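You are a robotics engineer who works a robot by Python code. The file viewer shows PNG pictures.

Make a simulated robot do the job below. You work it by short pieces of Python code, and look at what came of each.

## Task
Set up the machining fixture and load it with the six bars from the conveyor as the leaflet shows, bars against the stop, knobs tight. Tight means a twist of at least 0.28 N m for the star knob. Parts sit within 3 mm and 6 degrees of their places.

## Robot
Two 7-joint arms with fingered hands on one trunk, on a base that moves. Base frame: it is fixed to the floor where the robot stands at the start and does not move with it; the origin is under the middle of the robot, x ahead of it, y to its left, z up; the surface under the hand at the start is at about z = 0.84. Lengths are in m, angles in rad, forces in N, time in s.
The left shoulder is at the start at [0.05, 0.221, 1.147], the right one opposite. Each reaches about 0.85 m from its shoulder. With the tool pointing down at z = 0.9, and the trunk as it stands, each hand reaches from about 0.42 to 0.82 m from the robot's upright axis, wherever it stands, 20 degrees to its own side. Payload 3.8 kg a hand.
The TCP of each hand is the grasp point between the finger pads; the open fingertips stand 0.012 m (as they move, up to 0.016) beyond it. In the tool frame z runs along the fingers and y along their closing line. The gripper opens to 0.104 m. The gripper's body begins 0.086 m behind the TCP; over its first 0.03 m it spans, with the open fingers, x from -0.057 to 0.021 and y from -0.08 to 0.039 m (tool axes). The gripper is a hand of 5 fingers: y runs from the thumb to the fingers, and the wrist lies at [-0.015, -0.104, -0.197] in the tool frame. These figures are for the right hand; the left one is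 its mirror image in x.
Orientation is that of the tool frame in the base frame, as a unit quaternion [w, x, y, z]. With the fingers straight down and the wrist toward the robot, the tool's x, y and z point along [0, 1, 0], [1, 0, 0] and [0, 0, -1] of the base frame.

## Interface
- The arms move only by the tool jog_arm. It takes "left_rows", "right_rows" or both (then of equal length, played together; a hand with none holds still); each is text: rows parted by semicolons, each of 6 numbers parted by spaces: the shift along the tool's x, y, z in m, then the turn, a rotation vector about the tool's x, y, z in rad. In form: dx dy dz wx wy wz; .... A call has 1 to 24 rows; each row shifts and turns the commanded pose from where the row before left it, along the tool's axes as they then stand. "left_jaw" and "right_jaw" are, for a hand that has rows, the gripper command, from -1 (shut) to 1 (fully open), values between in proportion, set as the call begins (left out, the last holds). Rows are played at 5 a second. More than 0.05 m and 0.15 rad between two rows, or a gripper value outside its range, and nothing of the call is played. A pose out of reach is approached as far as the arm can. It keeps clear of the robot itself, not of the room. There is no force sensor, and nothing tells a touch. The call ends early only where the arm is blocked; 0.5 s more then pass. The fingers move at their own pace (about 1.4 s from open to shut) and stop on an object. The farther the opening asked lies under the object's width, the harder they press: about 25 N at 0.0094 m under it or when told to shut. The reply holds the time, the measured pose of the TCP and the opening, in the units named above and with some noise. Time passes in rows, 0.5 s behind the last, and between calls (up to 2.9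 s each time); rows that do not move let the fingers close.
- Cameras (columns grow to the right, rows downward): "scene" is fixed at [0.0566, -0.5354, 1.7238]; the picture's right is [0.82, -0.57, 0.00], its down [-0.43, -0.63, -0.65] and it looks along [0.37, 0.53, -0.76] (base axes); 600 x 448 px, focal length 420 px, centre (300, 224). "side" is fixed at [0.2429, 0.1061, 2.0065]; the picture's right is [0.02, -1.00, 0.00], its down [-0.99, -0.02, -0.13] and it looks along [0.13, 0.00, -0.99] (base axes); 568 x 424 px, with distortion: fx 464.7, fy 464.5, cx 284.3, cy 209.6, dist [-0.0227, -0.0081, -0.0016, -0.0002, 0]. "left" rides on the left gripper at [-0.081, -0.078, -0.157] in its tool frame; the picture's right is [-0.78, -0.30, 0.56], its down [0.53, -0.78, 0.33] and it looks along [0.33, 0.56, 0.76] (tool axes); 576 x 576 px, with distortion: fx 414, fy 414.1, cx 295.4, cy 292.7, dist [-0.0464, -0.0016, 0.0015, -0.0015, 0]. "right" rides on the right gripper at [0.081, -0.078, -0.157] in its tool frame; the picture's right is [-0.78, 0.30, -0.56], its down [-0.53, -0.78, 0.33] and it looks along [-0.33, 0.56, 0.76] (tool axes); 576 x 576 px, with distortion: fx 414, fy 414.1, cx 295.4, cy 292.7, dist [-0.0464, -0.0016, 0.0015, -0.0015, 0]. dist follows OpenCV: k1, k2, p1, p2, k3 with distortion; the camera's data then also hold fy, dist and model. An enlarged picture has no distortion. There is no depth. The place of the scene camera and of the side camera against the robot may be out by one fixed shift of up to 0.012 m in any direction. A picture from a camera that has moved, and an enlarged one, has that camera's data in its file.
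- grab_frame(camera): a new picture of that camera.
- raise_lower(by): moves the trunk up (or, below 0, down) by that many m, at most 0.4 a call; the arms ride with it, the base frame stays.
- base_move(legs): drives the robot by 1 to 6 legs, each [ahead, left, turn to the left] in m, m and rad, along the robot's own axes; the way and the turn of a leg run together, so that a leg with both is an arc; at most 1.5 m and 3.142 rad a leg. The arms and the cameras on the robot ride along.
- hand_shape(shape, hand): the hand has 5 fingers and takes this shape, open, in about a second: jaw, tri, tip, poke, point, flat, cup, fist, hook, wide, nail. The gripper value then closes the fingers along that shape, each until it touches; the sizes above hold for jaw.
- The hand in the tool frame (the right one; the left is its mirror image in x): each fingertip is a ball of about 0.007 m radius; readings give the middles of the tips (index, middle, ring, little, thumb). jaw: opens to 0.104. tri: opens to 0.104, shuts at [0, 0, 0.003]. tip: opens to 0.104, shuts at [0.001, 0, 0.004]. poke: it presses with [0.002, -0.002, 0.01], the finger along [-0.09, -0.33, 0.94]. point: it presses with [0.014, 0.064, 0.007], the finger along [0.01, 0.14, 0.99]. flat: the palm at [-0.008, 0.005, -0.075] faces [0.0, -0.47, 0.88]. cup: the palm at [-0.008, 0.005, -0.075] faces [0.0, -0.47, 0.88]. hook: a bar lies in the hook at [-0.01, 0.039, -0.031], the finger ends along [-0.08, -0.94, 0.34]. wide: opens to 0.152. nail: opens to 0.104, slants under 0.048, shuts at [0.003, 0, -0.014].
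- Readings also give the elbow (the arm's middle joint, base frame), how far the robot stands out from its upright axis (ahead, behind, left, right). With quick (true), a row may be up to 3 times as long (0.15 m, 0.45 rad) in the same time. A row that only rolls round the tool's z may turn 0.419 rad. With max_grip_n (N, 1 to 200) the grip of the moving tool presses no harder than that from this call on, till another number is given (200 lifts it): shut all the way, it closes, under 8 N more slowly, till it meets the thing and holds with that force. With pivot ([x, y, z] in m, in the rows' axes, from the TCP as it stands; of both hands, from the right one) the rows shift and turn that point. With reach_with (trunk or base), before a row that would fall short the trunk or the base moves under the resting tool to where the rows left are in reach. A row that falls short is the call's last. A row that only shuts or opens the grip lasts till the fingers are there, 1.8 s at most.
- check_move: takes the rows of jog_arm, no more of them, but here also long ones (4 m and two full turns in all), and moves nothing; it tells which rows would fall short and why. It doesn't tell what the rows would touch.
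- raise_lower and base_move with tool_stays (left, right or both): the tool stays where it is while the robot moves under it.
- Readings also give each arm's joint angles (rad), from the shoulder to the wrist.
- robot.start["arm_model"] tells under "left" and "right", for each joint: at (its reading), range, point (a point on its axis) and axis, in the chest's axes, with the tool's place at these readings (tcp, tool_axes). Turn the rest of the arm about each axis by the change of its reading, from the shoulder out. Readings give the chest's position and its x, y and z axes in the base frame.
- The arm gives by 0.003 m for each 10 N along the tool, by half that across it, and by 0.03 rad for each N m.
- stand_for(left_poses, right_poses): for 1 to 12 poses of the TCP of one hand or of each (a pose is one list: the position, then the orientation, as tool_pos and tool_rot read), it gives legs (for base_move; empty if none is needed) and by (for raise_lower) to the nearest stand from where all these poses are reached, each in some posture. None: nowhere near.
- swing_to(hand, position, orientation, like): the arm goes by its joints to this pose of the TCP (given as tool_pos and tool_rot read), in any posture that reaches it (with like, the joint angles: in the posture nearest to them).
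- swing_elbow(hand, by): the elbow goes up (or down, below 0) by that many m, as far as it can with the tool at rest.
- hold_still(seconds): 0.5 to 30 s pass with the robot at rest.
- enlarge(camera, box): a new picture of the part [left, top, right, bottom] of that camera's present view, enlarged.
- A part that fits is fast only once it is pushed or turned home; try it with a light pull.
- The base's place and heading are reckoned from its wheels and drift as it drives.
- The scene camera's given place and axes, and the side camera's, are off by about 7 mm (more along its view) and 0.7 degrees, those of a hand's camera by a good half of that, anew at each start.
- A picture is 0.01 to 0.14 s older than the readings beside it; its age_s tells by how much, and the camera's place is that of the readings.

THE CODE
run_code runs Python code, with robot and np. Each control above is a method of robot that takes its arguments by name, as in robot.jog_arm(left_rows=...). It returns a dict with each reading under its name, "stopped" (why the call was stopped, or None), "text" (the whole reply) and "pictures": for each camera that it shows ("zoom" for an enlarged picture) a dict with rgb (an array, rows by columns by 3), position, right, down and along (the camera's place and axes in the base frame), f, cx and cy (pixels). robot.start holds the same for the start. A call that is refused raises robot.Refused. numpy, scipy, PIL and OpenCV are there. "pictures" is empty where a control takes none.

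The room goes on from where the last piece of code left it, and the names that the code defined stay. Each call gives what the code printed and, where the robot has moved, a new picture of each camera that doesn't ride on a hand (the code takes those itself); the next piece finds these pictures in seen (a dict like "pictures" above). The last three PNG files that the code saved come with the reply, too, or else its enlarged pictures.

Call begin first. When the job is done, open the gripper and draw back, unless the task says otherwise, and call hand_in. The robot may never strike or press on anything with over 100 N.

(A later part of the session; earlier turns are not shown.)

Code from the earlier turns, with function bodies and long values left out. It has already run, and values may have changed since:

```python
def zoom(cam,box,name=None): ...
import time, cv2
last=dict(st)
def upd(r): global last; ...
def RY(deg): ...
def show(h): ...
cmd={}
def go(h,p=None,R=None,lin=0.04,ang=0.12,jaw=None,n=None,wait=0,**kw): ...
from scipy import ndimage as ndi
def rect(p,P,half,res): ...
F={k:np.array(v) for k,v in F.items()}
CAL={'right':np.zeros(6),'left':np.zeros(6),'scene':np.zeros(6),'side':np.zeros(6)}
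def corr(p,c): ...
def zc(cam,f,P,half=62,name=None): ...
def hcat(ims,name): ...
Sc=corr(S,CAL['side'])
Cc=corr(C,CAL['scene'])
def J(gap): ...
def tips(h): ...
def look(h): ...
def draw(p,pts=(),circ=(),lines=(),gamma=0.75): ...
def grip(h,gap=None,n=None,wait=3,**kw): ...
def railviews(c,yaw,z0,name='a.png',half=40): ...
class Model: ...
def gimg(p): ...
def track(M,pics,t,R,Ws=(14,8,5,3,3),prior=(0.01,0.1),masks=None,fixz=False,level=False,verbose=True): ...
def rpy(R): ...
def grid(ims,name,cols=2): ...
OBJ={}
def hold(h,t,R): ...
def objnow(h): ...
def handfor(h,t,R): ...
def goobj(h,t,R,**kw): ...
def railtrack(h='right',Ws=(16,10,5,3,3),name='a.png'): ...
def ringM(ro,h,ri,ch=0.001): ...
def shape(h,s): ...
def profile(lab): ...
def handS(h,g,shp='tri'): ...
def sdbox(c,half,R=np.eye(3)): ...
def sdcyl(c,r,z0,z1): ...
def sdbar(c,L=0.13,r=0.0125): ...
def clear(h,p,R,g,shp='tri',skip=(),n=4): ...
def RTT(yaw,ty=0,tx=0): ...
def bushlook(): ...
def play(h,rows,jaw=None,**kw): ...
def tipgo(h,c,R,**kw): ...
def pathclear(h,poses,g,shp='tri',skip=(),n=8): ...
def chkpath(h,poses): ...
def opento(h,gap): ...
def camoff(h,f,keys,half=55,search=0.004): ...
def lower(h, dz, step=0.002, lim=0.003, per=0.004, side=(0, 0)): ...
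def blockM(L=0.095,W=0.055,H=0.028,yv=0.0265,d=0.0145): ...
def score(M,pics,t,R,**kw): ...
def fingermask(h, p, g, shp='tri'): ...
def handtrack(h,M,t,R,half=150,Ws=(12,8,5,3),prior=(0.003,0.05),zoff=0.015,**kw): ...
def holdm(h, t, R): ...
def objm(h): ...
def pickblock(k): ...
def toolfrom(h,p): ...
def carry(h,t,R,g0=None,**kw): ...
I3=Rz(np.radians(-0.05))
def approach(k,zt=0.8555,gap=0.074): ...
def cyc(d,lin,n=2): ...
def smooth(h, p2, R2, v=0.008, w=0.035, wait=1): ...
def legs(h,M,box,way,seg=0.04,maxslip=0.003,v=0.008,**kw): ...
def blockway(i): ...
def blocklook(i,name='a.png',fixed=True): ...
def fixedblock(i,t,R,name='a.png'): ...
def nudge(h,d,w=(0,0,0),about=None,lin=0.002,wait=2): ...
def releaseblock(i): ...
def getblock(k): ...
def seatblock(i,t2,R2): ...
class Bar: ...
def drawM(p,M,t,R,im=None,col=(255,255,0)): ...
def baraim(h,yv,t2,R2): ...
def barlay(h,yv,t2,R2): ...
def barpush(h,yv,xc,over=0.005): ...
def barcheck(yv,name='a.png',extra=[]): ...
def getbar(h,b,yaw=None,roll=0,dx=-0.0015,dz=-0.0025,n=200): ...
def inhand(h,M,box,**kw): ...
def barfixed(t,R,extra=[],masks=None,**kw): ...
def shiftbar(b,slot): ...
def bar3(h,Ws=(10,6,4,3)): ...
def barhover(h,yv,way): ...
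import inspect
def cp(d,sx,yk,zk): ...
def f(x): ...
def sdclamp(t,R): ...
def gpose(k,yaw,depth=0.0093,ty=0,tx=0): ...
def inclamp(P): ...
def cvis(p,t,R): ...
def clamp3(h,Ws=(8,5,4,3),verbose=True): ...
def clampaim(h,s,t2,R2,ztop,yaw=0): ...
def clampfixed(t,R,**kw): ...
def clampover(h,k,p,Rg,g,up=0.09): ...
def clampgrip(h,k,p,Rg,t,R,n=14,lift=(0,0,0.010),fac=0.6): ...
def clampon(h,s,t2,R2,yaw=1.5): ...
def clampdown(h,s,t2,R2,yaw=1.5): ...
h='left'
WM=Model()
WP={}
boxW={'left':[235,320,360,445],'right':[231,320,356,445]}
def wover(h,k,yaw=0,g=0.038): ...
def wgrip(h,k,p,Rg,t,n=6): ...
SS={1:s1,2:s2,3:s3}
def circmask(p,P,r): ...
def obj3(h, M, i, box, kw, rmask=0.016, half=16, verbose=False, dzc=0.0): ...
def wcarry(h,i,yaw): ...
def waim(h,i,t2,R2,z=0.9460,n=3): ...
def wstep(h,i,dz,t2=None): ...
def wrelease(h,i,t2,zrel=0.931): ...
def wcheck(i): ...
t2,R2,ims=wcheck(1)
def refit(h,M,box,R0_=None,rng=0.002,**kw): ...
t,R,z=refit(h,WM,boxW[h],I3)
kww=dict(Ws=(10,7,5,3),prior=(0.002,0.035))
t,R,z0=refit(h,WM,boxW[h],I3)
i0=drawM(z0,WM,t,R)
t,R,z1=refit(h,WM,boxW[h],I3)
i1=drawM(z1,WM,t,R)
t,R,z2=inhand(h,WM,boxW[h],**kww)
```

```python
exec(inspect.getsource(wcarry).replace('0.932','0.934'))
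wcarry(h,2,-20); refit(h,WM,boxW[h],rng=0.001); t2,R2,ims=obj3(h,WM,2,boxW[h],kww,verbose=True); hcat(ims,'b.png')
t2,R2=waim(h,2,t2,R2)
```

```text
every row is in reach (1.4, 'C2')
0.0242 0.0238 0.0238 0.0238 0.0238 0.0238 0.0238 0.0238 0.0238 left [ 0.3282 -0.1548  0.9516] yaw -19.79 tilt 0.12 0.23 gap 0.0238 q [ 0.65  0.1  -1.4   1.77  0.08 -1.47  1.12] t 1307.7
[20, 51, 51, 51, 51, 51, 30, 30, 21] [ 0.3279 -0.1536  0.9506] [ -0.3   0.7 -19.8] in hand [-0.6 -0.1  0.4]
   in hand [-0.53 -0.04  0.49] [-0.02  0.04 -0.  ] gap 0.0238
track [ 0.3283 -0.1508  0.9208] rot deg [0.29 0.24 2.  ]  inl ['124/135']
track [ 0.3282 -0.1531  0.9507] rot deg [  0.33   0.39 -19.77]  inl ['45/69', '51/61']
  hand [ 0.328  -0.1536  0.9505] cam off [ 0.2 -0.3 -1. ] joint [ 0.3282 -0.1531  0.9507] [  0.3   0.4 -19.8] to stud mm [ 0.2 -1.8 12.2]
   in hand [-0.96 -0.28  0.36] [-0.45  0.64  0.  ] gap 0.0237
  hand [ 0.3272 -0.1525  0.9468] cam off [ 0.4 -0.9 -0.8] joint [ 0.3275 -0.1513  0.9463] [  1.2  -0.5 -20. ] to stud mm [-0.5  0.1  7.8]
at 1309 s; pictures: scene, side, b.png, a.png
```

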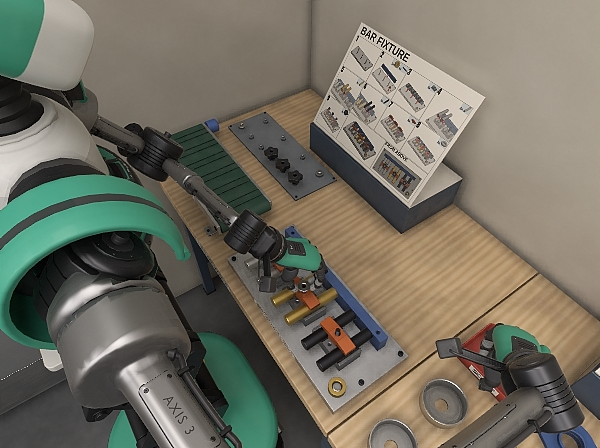

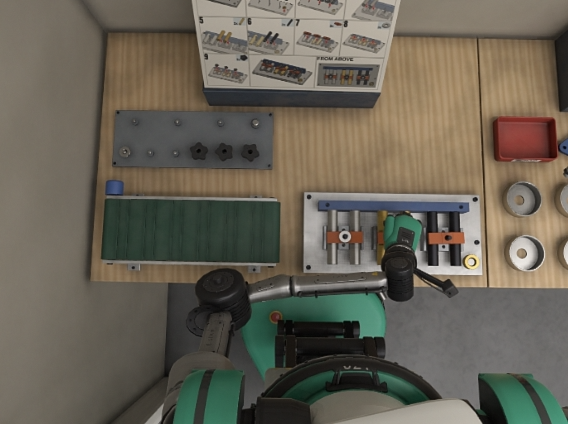

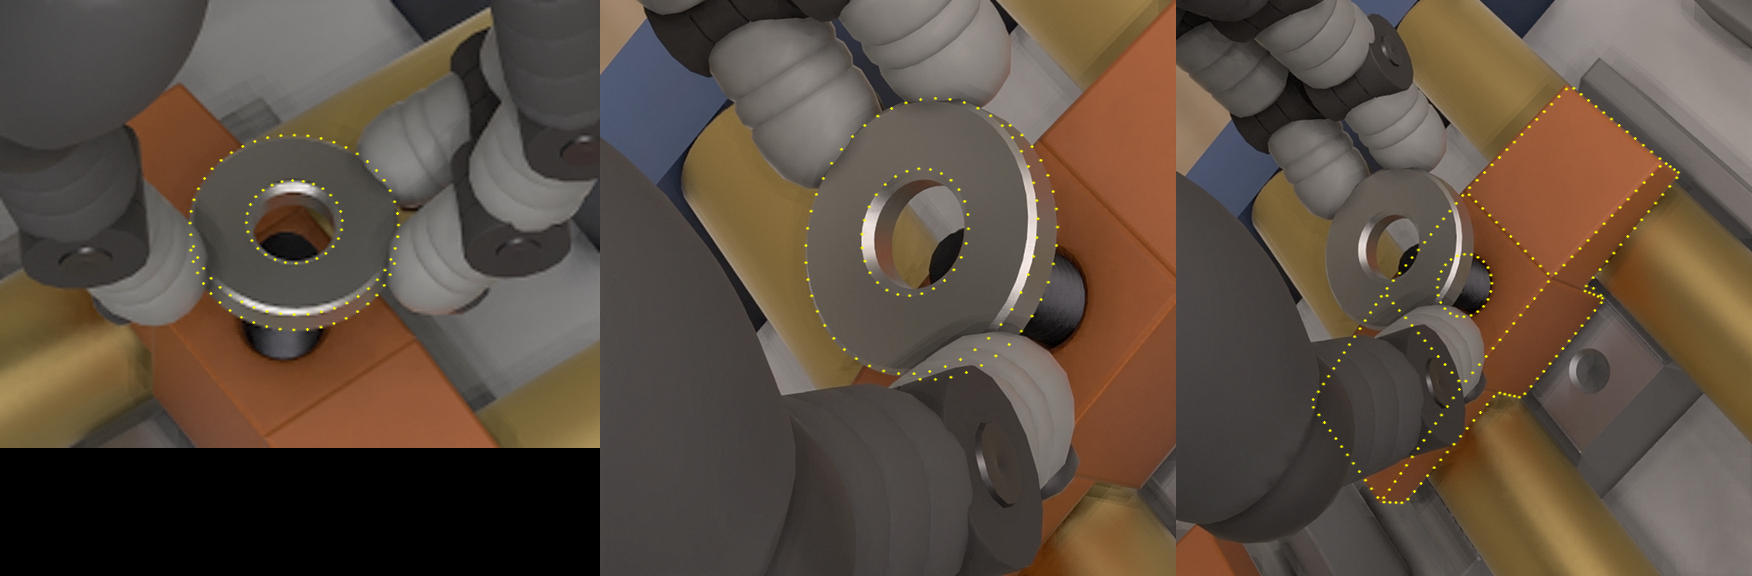

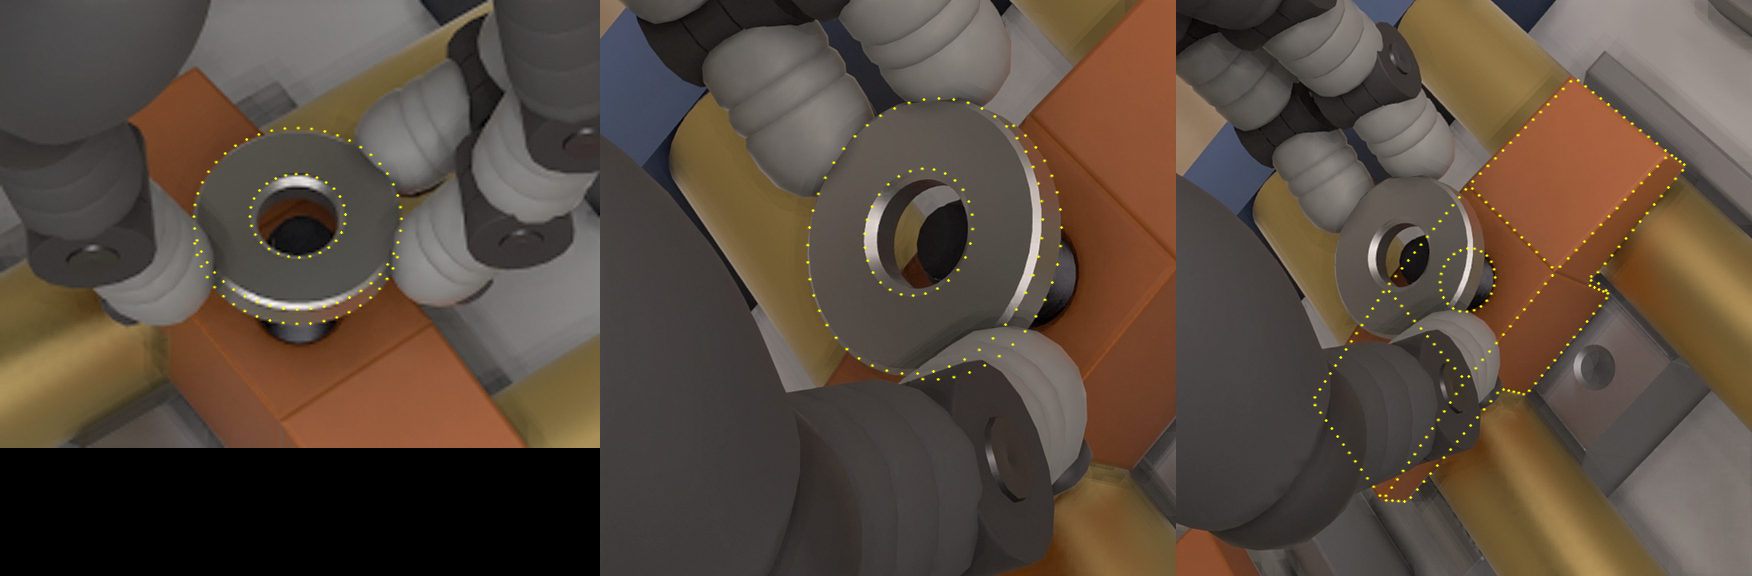

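```python
def tiltof(R): return np.degrees(np.arccos(np.clip(R[2,2],-1,1)))
def wthread(h,i,t2):
    t2,R2,i1=wstep(h,i,0.0035,t2); ims=i1
    if tiltof(R2)<6: t2,R2,ims=wstep(h,i,max(0.003,t2[2]-0.9385),t2)
    grid(i1[:2]+ims[:2],'a.png'); ok=tiltof(R2)<6 and t2[2]<0.9405 and np.linalg.norm((t2-SS[i])[:2])<0.0013; print('on stud',ok); return ok,t2
ok,t2=wthread(h,2,t2)
if ok:
    i0=wrelease(h,2,t2,0.933); go(h,(0.42,0.0,1.01),RY(-10)); go(h,(0.48,0.44,1.0),RY(0)); t2,R2,ims=wcheck(2); grid(i0+ims,'b.png')
```

```text
in hand [-0.54  0.12  0.54] [ 0.24 -2.63 -0.01] gap 0.023
  hand [ 0.3284 -0.1507  0.9427] cam off [ 0.7  1.1 -1. ] joint [ 0.3284 -0.1516  0.9427] [ -1.8   0.7 -19.8] to stud mm [ 0.4 -0.2  4.2]
   in hand [-0.45  0.07  0.22] [-0.43  0.82 -0.02] gap 0.0236
  hand [ 0.3287 -0.1518  0.939 ] cam off [ 1.  -0.2 -0.9] joint [ 0.3282 -0.1513  0.939 ] [ -0.9   0.1 -19.9] to stud mm [0.1 0.  0.5]
on stud True
   in hand [-0.45  0.2   0.3 ] [ 0.02  0.17 -0.  ] gap 0.0236
  hand [ 0.3283 -0.1511  0.9321] cam off [0.  0.  0.5] joint [ 0.3274 -0.1515  0.9331] [ -1.6   1.3 -18.7] to stud mm [-0.7 -0.1 -5.4]
left tri gap 0.0373 [[-0.0085, 0.0262, 0.0041], [0.0091, 0.0262, 0.0037], [0.0248, -0.0073, -0.0554], [0.0364, -0.0082, -0.0617], [-0.0004, -0.0259, 0.0029]]
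track [ 0.3279 -0.1508  0.9268] rot deg [ 1.71  0.19 -1.1 ]  inl ['49/96', '65/98']
track [ 0.3281 -0.1506  0.9216] rot deg [0.46 0.27 1.95]  inl ['171/230', '162/231']
at 1322 s; pictures: scene, side, a.png, b.png
```

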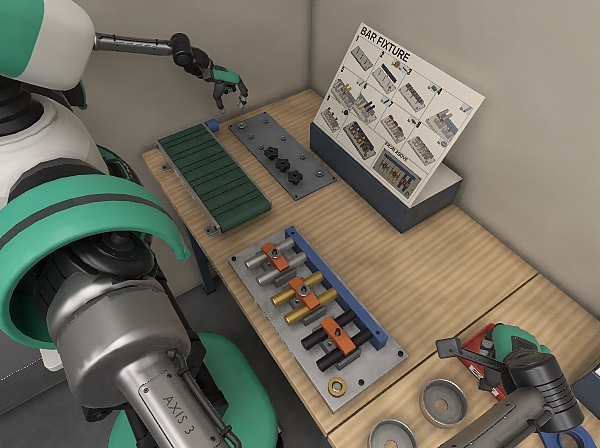

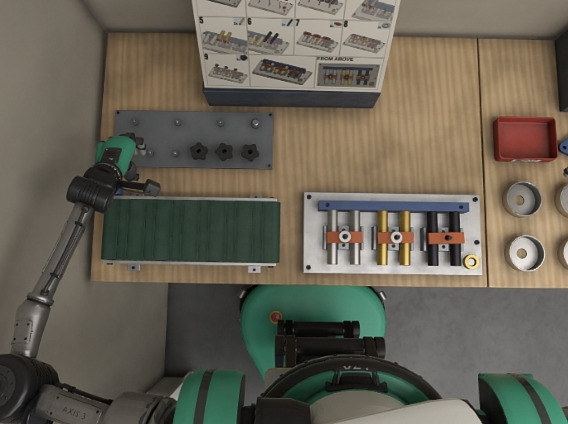

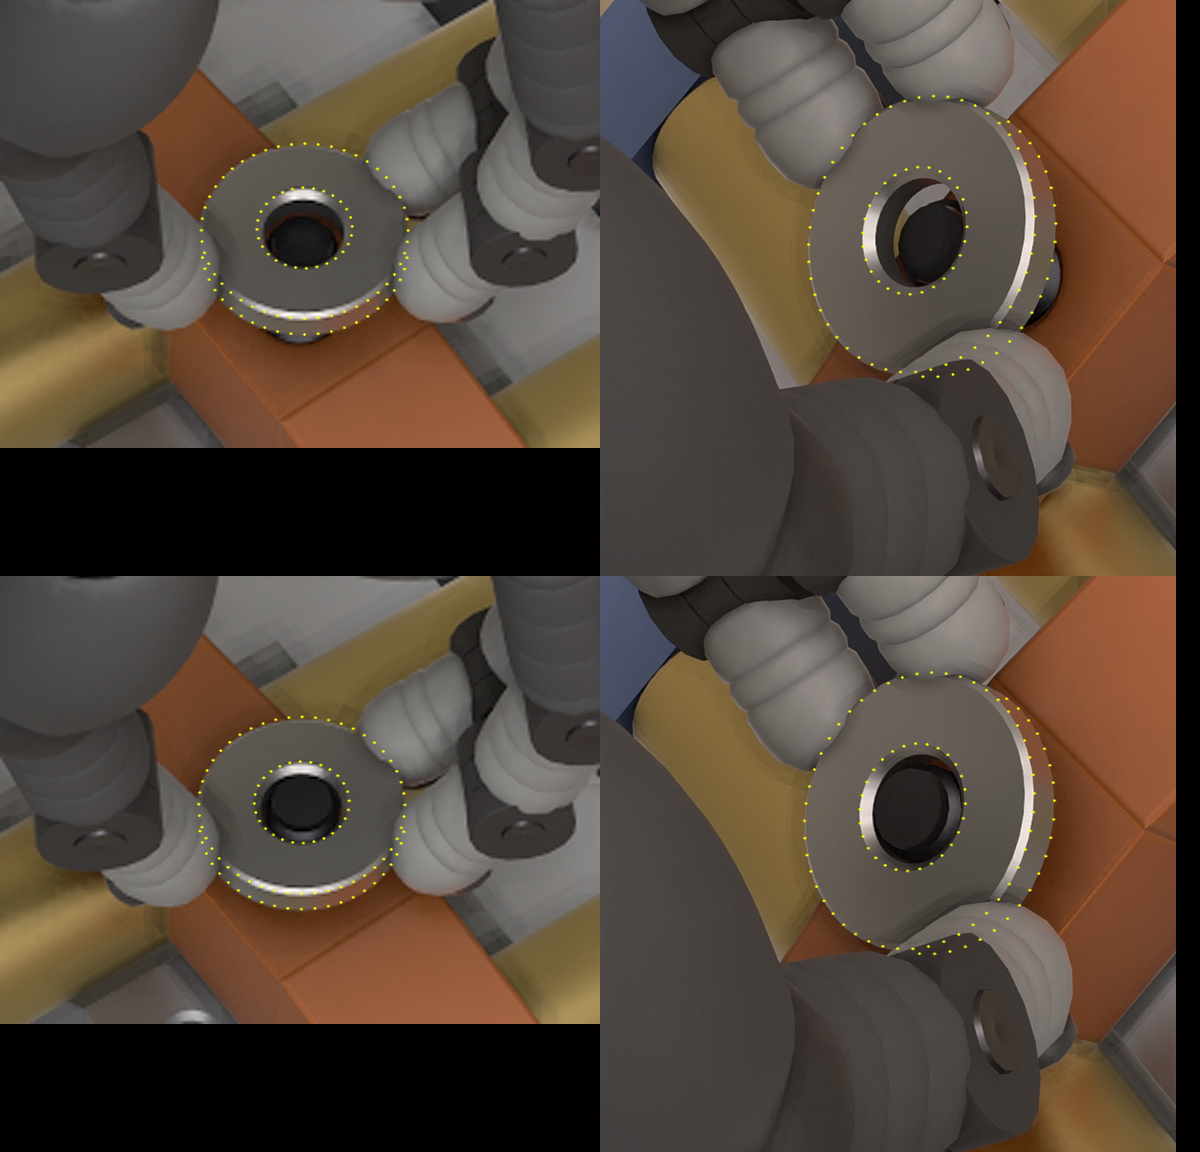

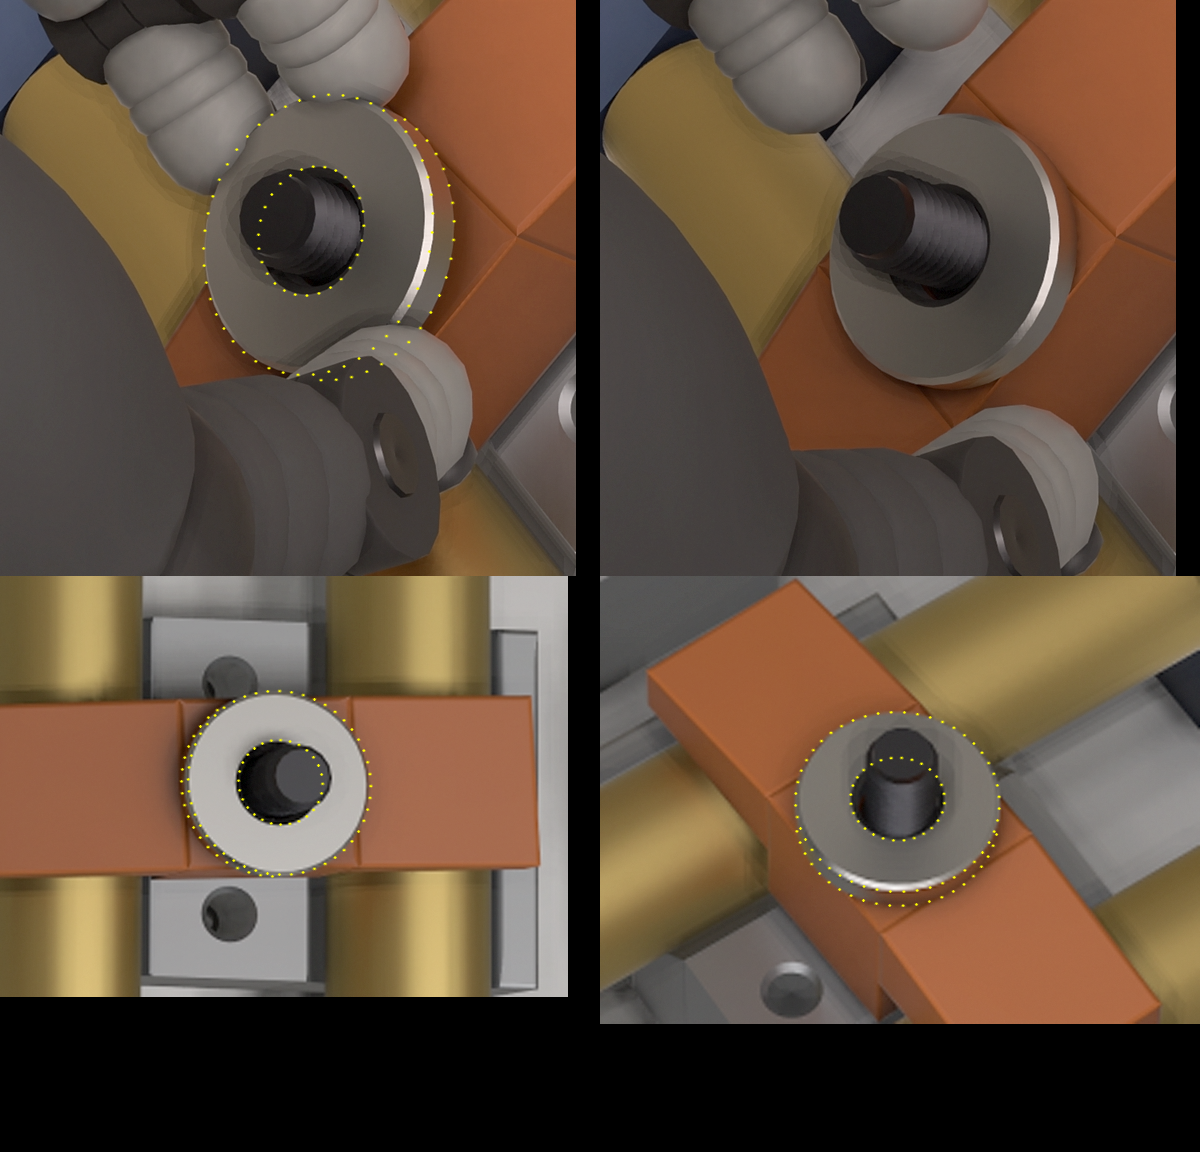

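```python
print([k for k in last if 'elbow' in k]); print(last['left_elbow'])
go(h,(0.53,0.47,0.97),RY(15)); print(last['left_elbow']); show(h)
print(clear(h,WP['w1']+[0,0,0.001],RY(15),0.038,skip=('w1',)))
```

```text
['left_elbow', 'right_elbow']
[0.0647, 0.5025, 1.2957]
[0.1052, 0.4822, 1.2468]
left [0.5297 0.4673 0.9689] yaw 15.21 tilt -0.05 -0.25 gap 0.0373 q [ 0.63  1.18 -0.85  1.44  0.9  -0.78  0.62] t 1323.1
[(2.9, 'tray'), (9.4, 'table'), (20.6, 'wall'), (34.6, 'p1')]
at 1323 s; pictures: scene, side
```

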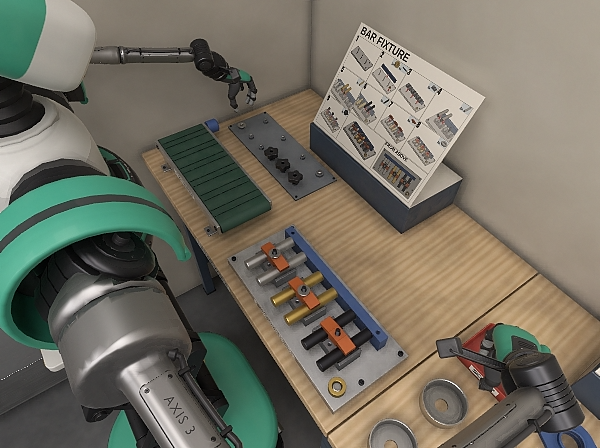

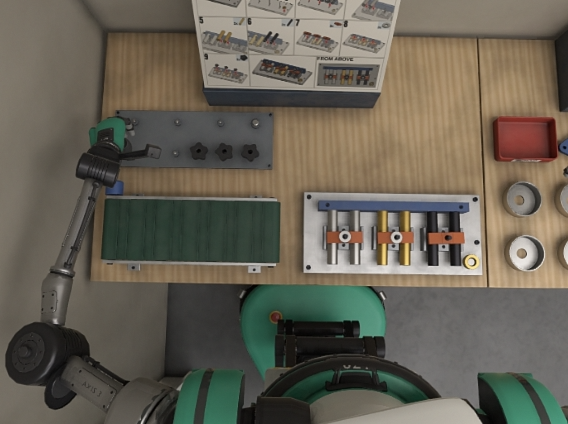

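```python
p,Rg,t=wover(h,'w1',yaw=12); print(last['left_elbow']); assert np.linalg.norm(t-WP['w1'])<0.0035
wgrip(h,'w1',p-[0,0,0.0009],Rg,t)
```

```text
every row is in reach (2.7, 'tray')
left [0.539  0.5152 0.8771] yaw 11.86 tilt -0.07 -0.09 gap 0.0373 q [ 0.63  0.96 -0.86  0.97  1.12 -0.55  0.17] t 1326.8
left tri gap 0.0373 [[-0.0085, 0.0262, 0.0041], [0.0091, 0.0262, 0.0037], [0.0248, -0.0073, -0.0554], [0.0364, -0.0082, -0.0617], [-0.0004, -0.0259, 0.0029]]
track [0.5383 0.517  0.8615] rot deg [ 0.    0.   -0.05]  inl ['73/86']
off [-0.0005  0.0004  0.0001]
[0.1355, 0.4483, 1.2061]
left [0.5384 0.517  0.8609] yaw 11.93 tilt 0.02 -0.16 gap 0.0373 q [ 0.63  0.92 -0.86  0.9   1.14 -0.52  0.11] t 1330.8
track [0.5385 0.5178 0.861 ] rot deg [-0.07 -0.01  0.04]  inl ['83/93']
   in hand [-0.89  0.84 -0.41] [ 0.   -0.    0.01] gap 0.0373
left tri gap 0.0216 [[-0.009, 0.0185, 0.0041], [0.0093, 0.0182, 0.0038], [0.0248, -0.005, -0.0645], [0.0374, -0.0057, -0.0686], [-0.0006, -0.0178, 0.0034]]
track [0.5381 0.5178 0.8605] rot deg [-0.68  0.35  0.05]  inl ['38/57']
   in hand [-0.81  0.55 -0.07] [ 0.48 -0.51 -0.01] gap 0.0216
track [0.5387 0.5176 0.8724] rot deg [-2.29  0.24 -0.01]  inl ['49/53']
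   in hand [-0.48  0.59 -0.14] [ 0.13 -1.64 -0.01] gap 0.0213
track [0.5388 0.5172 0.8724] rot deg [-2.24  0.08 -0.03]  inl ['48/52']
   in hand [-0.74  0.64 -0.22] [-0.18  0.03  0.01] gap 0.0213
left tri gap 0.0213 [[-0.0091, 0.0178, 0.0034], [0.0093, 0.0182, 0.0038], [0.0247, -0.0049, -0.0648], [0.0374, -0.0057, -0.0697], [-0.0006, -0.0178, 0.0034]]
at 1338 s; pictures: scene, side, a.png
```

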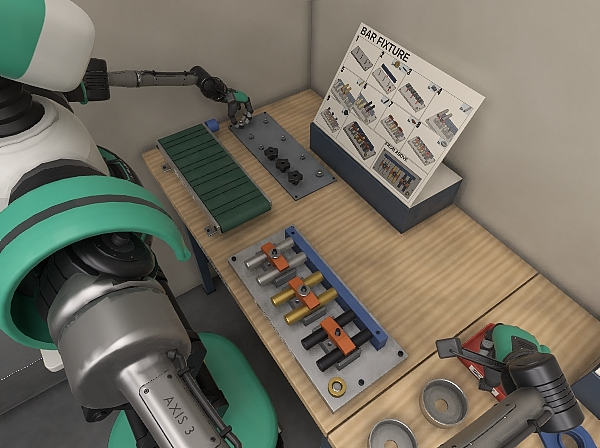

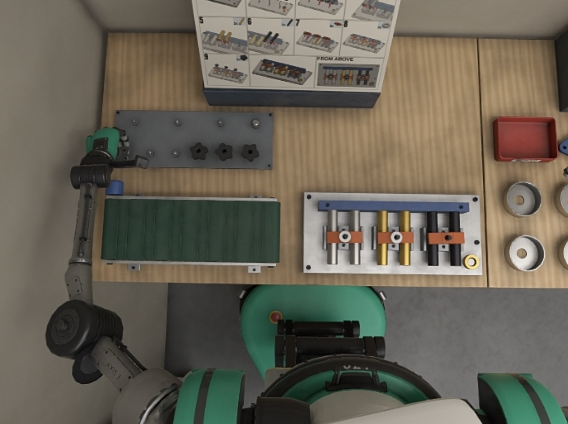

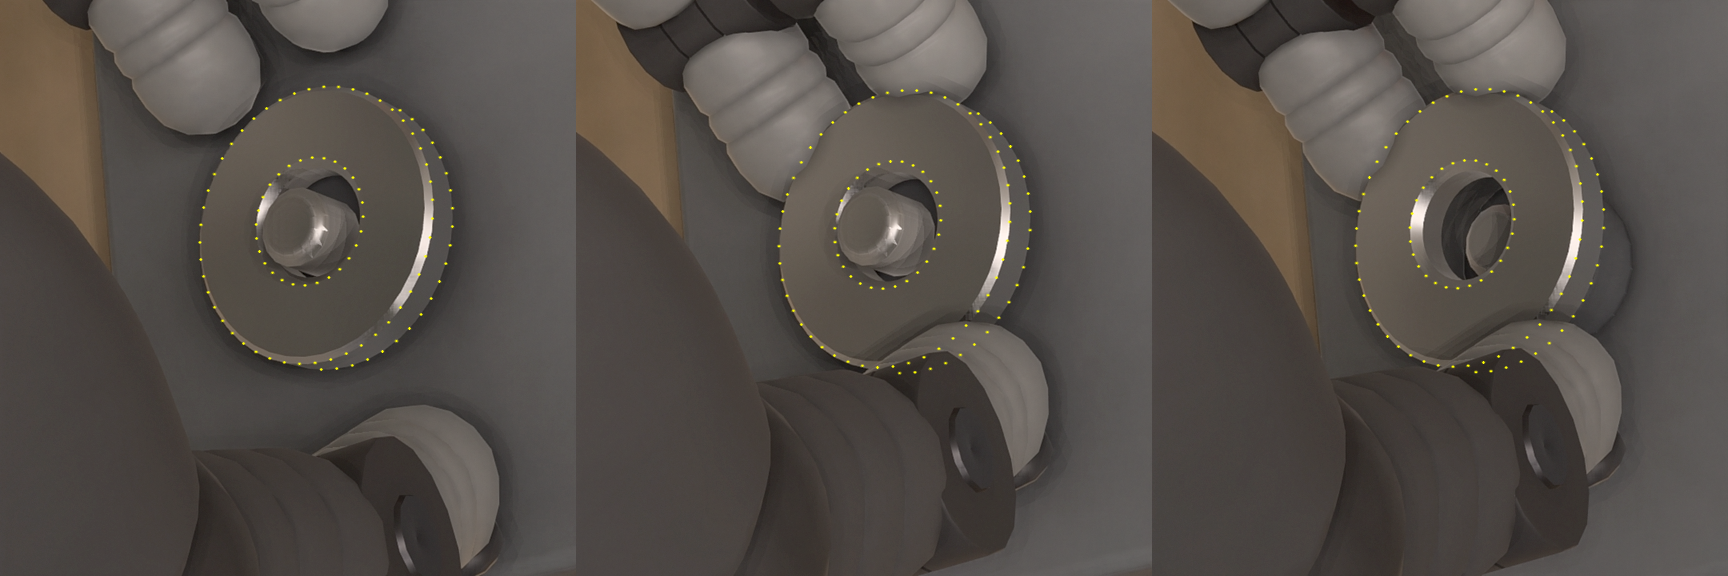

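```python
for yw in (-40,-50,-60,-70):
    print(yw,chkpath(h,[((0.50,0.30,0.95),RY(0)),((0.48,0.0,0.955),RY(0.6*yw)),((0.43,-0.25,0.962),RY(yw)),((0.328,-0.271,0.962),RY(yw)),((0.328,-0.271,0.93),RY(yw))])[:100])
wcarry(h,3,-72); refit(h,WM,boxW[h],rng=0.001); t2,R2,ims=obj3(h,WM,3,boxW[h],kww,verbose=True); hcat(ims,'b.png')
t2,R2=waim(h,3,t2,R2)
```

```text
-40 every row is in reach
-50 every row is in reach
-60 every row is in reach
-70 every row is in reach
every row is in reach (0.7, 'C3')
0.0213 0.0208 0.0206 0.0211 0.0213 0.0192 0.0192 0.0192 0.0218 0.0212 0.0212 left [ 0.3265 -0.2728  0.9532] yaw -60.20 tilt 0.28 -0.16 gap 0.0212 q [ 0.99 -0.14 -1.6   1.35  0.64 -0.96  0.59] t 1367.7
[47, 47, 47, 47, 47, 47, 21, 29, 27] [ 0.3275 -0.274   0.9526] [ -0.9   4.4 -72.2] in hand [-0.6  0.7  0.3]
   in hand [-0.67  0.66  0.28] [-0.   -0.07  0.  ] gap 0.0212
track [ 0.3288 -0.271   0.9222] rot deg [0.33 0.27 1.9 ]  inl ['132/148']
track [ 0.3268 -0.274   0.9527] rot deg [ -0.63   4.69 -72.23]  inl ['52/65', '46/53']
  hand [ 0.3275 -0.274   0.9527] cam off [0.5 0.1 0.2] joint [ 0.3268 -0.274   0.9527] [ -0.6   4.7 -72.2] to stud mm [-1.2 -2.8 14. ]
   in hand [-1.23  0.2   0.05] [-1.33  1.45 -0.08] gap 0.0209
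  hand [ 0.3269 -0.2702  0.9465] cam off [-0.5  0.6  0.4] joint [ 0.3271 -0.2708  0.9465] [ -0.6   0.  -72.2] to stud mm [-0.9  0.5  7.7]
   in hand [-1.26  0.19  0.  ] [-0.11 -0.05 -0.01] gap 0.0209
  hand [ 0.328  -0.2712  0.9446] cam off [-0.5  0.2 -1. ] joint [ 0.3284 -0.2714  0.9458] [ -0.2  -0.2 -72.2] to stud mm [ 0.3 -0.2  7.1]
at 1370 s; pictures: scene, side, b.png, a.png
```

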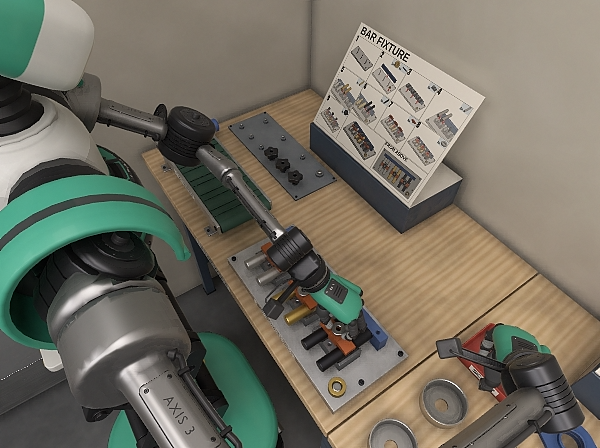

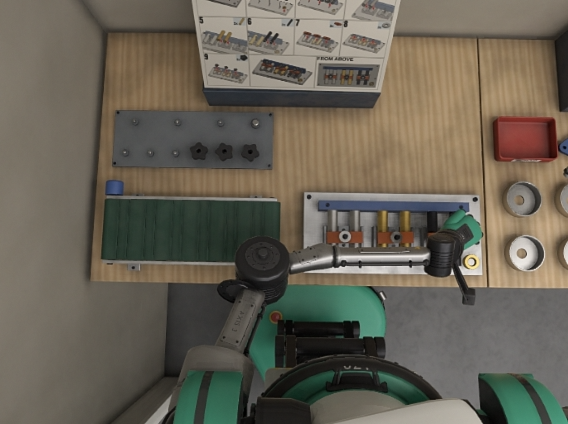

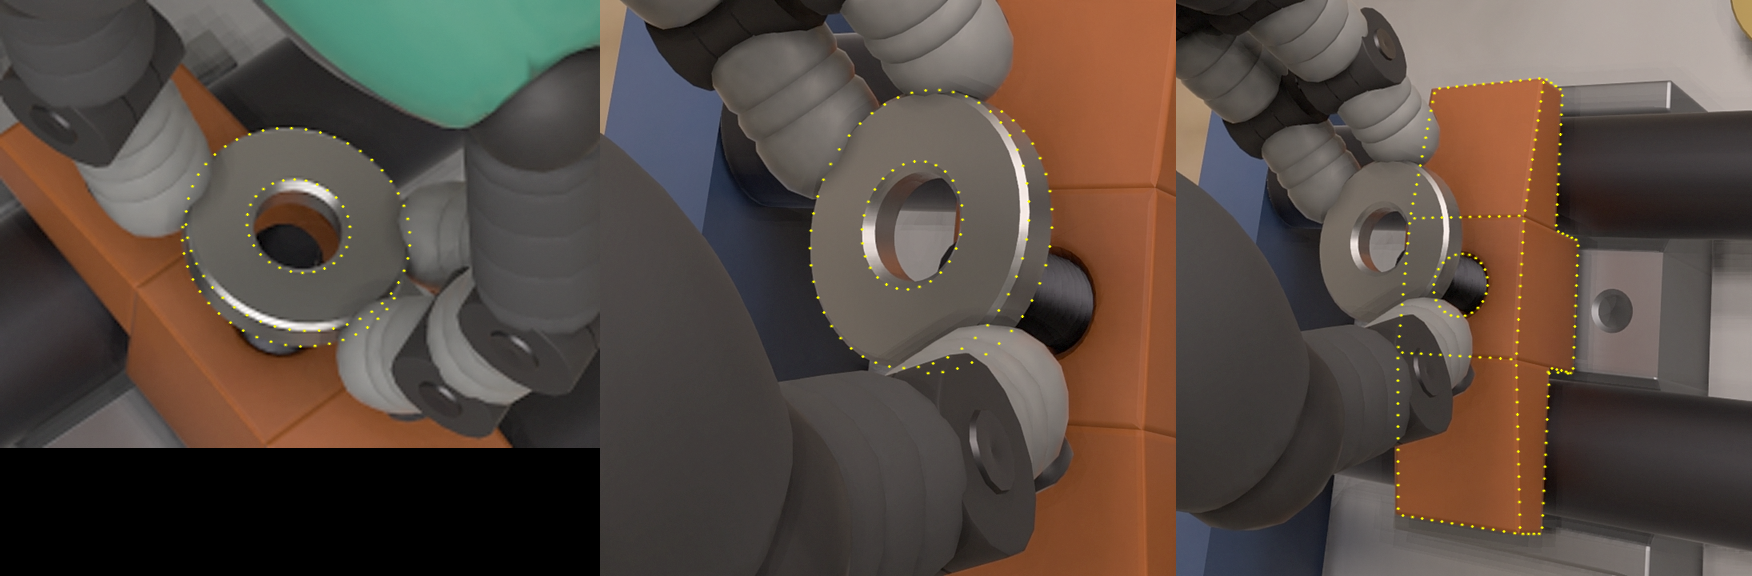

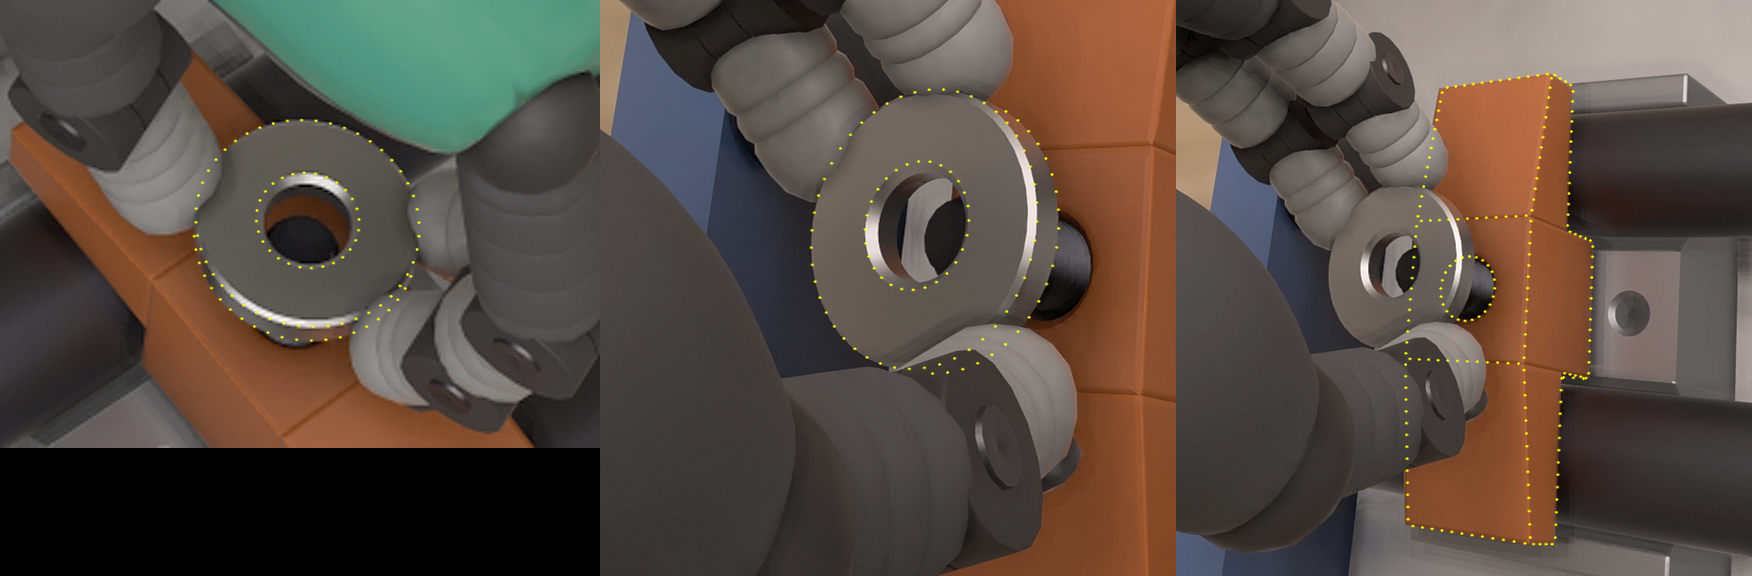

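```python
ok,t2=wthread(h,3,t2)
if ok:
    i0=wrelease(h,3,t2,0.934); go(h,(0.42,-0.05,1.01),RY(-40)); go(h,(0.44,0.42,1.05),RY(-10)); t2,R2,ims=wcheck(3); grid(i0+ims,'b.png')
```

```text
in hand [-1.25  0.21  0.03] [0.1  0.06 0.01] gap 0.0209
  hand [ 0.3277 -0.2712  0.9404] cam off [-0.2  0.2 -1.3] joint [ 0.3277 -0.2714  0.9419] [ -0.1  -0.2 -72.2] to stud mm [-0.3 -0.2  3.2]
   in hand [-0.98  0.28 -0.23] [ 1.5  -0.08  0.08] gap 0.022
  hand [ 0.329  -0.2709  0.9394] cam off [0.1 0.2 0.7] joint [ 0.3286 -0.2711  0.939 ] [  1.    0.6 -72.2] to stud mm [0.6 0.2 0.3]
on stud True
   in hand [-1.15  0.41 -0.28] [-0.24  0.82  0.01] gap 0.0212
  hand [ 0.3288 -0.272   0.9334] cam off [ 0.2 -0.7 -0.8] joint [ 0.3285 -0.2713  0.9345] [  1.3  -0.3 -72.2] to stud mm [ 0.5 -0.1 -4.2]
left tri gap 0.0366 [[-0.0082, 0.0262, 0.0036], [0.0084, 0.025, 0.004], [0.0255, -0.0075, -0.0547], [0.0358, -0.0082, -0.0617], [0.0011, -0.0257, 0.0038]]
track [ 0.3286 -0.2712  0.9264] rot deg [ 2.59  0.85 -0.38]  inl ['42/98', '63/97']
track [ 0.3284 -0.2711  0.9218] rot deg [0.5  0.43 1.86]  inl ['132/230', '149/224']
at 1382 s; pictures: scene, side, a.png, b.png
```

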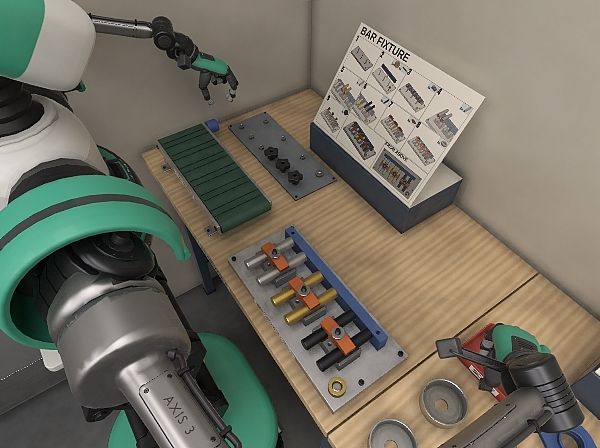

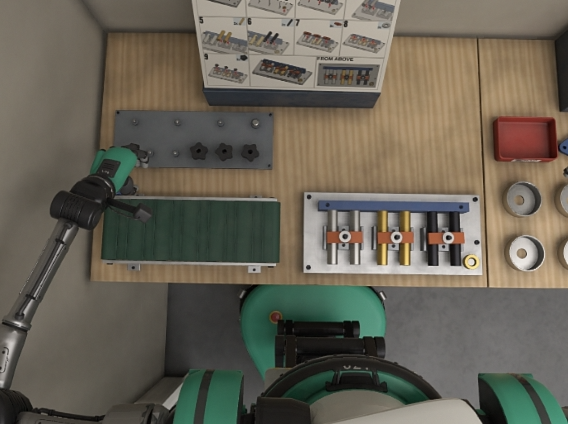

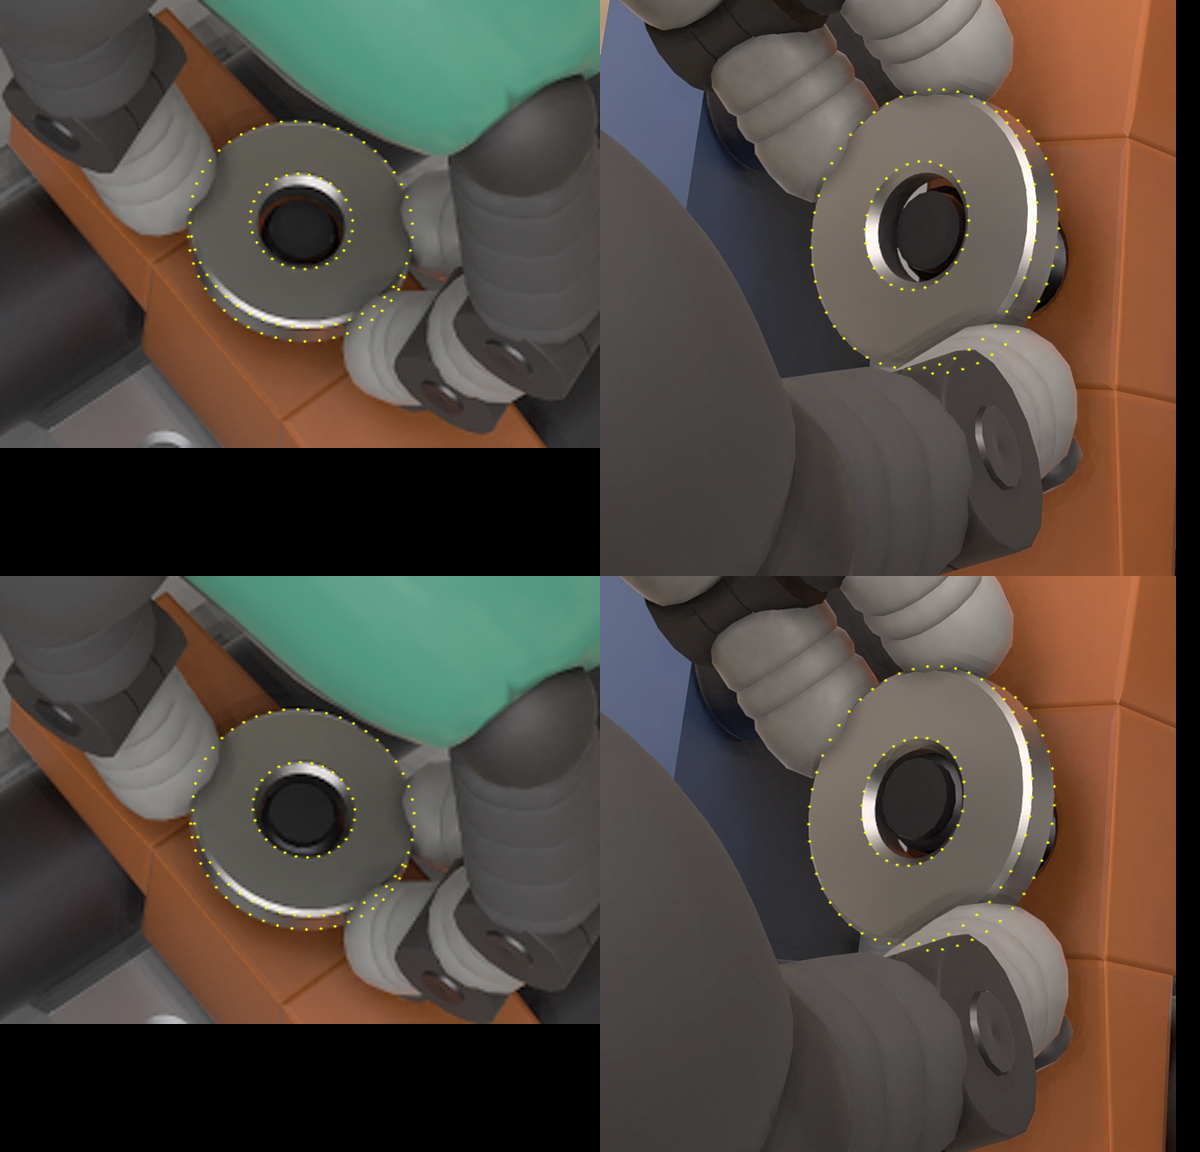

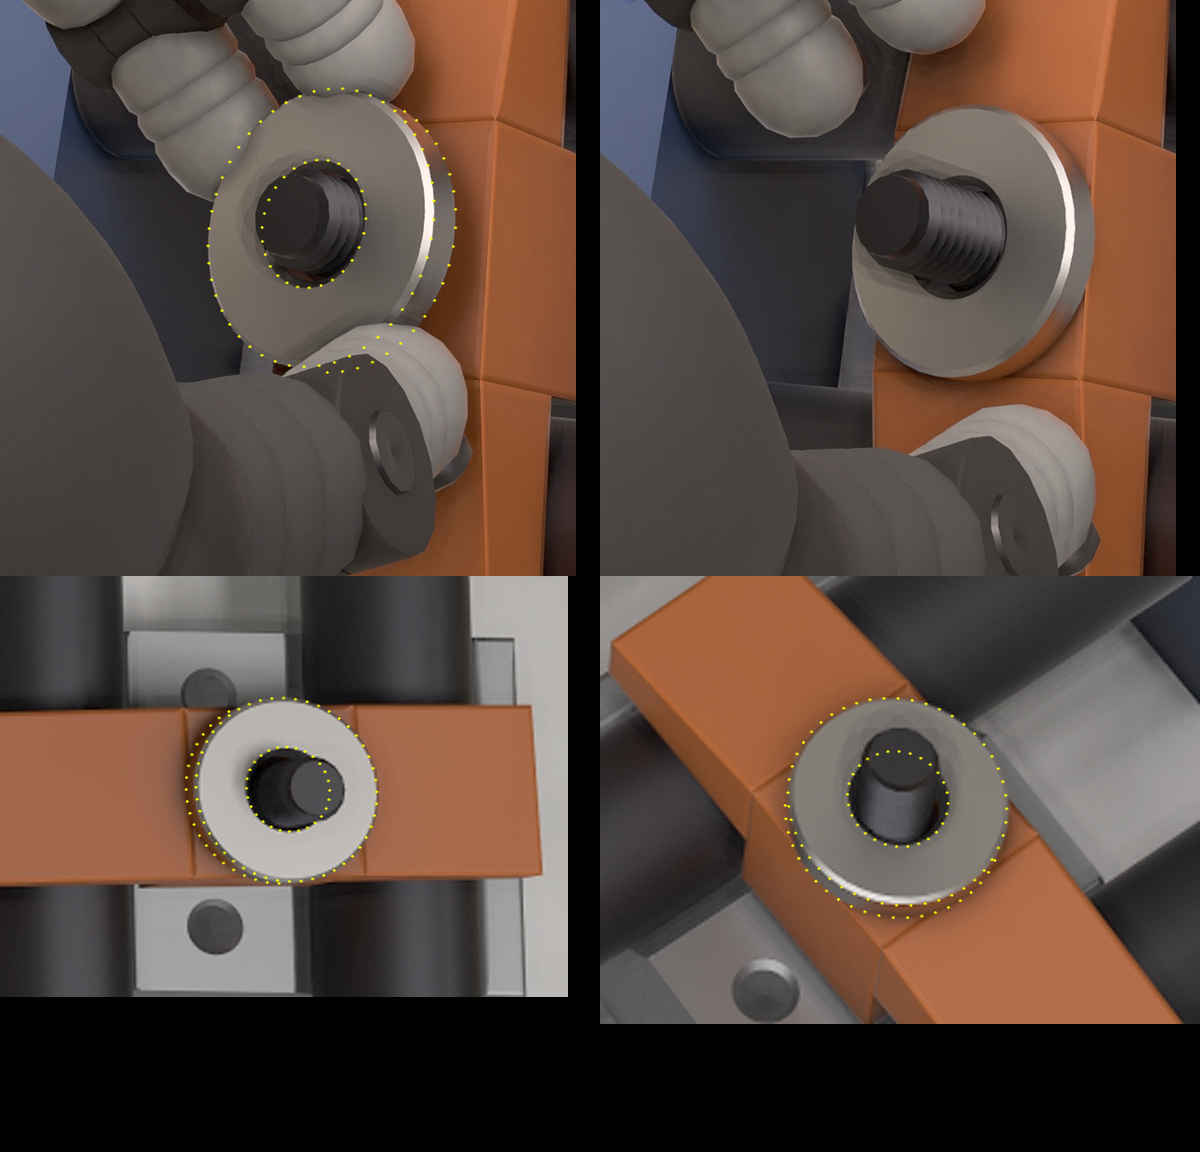

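```python
ZK={k:(zc('side',Sc,F[k],14),zc('scene',Cc,F[k]-[0,0,0.008],14)) for k in ('k1','k2','k3')}
im,n=rect(ZK['k3'][0],F['k3'],0.03,0.0001); g=ndi.gaussian_filter(im.astype(float).mean(2),1.5)
th=np.arange(360)*np.pi/180; rr=np.arange(0.014,0.028,0.0001)
pol=ndi.map_coordinates(g,[n-np.outer(np.cos(th),rr)/1e-4,n-np.outer(np.sin(th),rr)/1e-4],order=1)
gr=np.gradient(pol,axis=1); r_=rr[gr.argmax(1)]
print(np.round(r_[::6]*1e3,1))
v=cv2.resize((255*np.clip((pol-pol.min())/(np.ptp(pol)),0,1)).astype(np.uint8).T,(1080,420)); 
hcat([np.dstack([v]*3),(255*(im/255.)**0.6).astype(np.uint8)],'a.png')
k=F['k3']
hcat([draw(ZK['k3'][1],circ=[(k,0.006),(k,0.011),(np.r_[k[:2],0.8565],0.010),(k-[0,0,0.013],0.0235),(k,0.0235)],gamma=0.55),draw(ZK['k2'][1],gamma=0.55)],'b.png')
```

```text
[17.5 17.3 17.9 19.1 20.5 21.7 22.6 22.8 22.4 21.4 20.  18.8 17.9 17.8 18.3 19.5 20.8 22.2 22.9 23.  22.5 21.4 19.9 18.7 17.9 17.8 18.4 19.5 20.9 22.1 25.6
 25.9 25.3 24.  22.3 20.9 20.3 20.7 21.6 22.8 23.9 24.3 24.  22.7 21.9 20.7 19.4 18.1 17.4 17.3 17.8 19.  20.3 21.6 22.4 22.5 22.  21.  19.7 18.4]
at 1382 s; pictures: a.png, b.png
```

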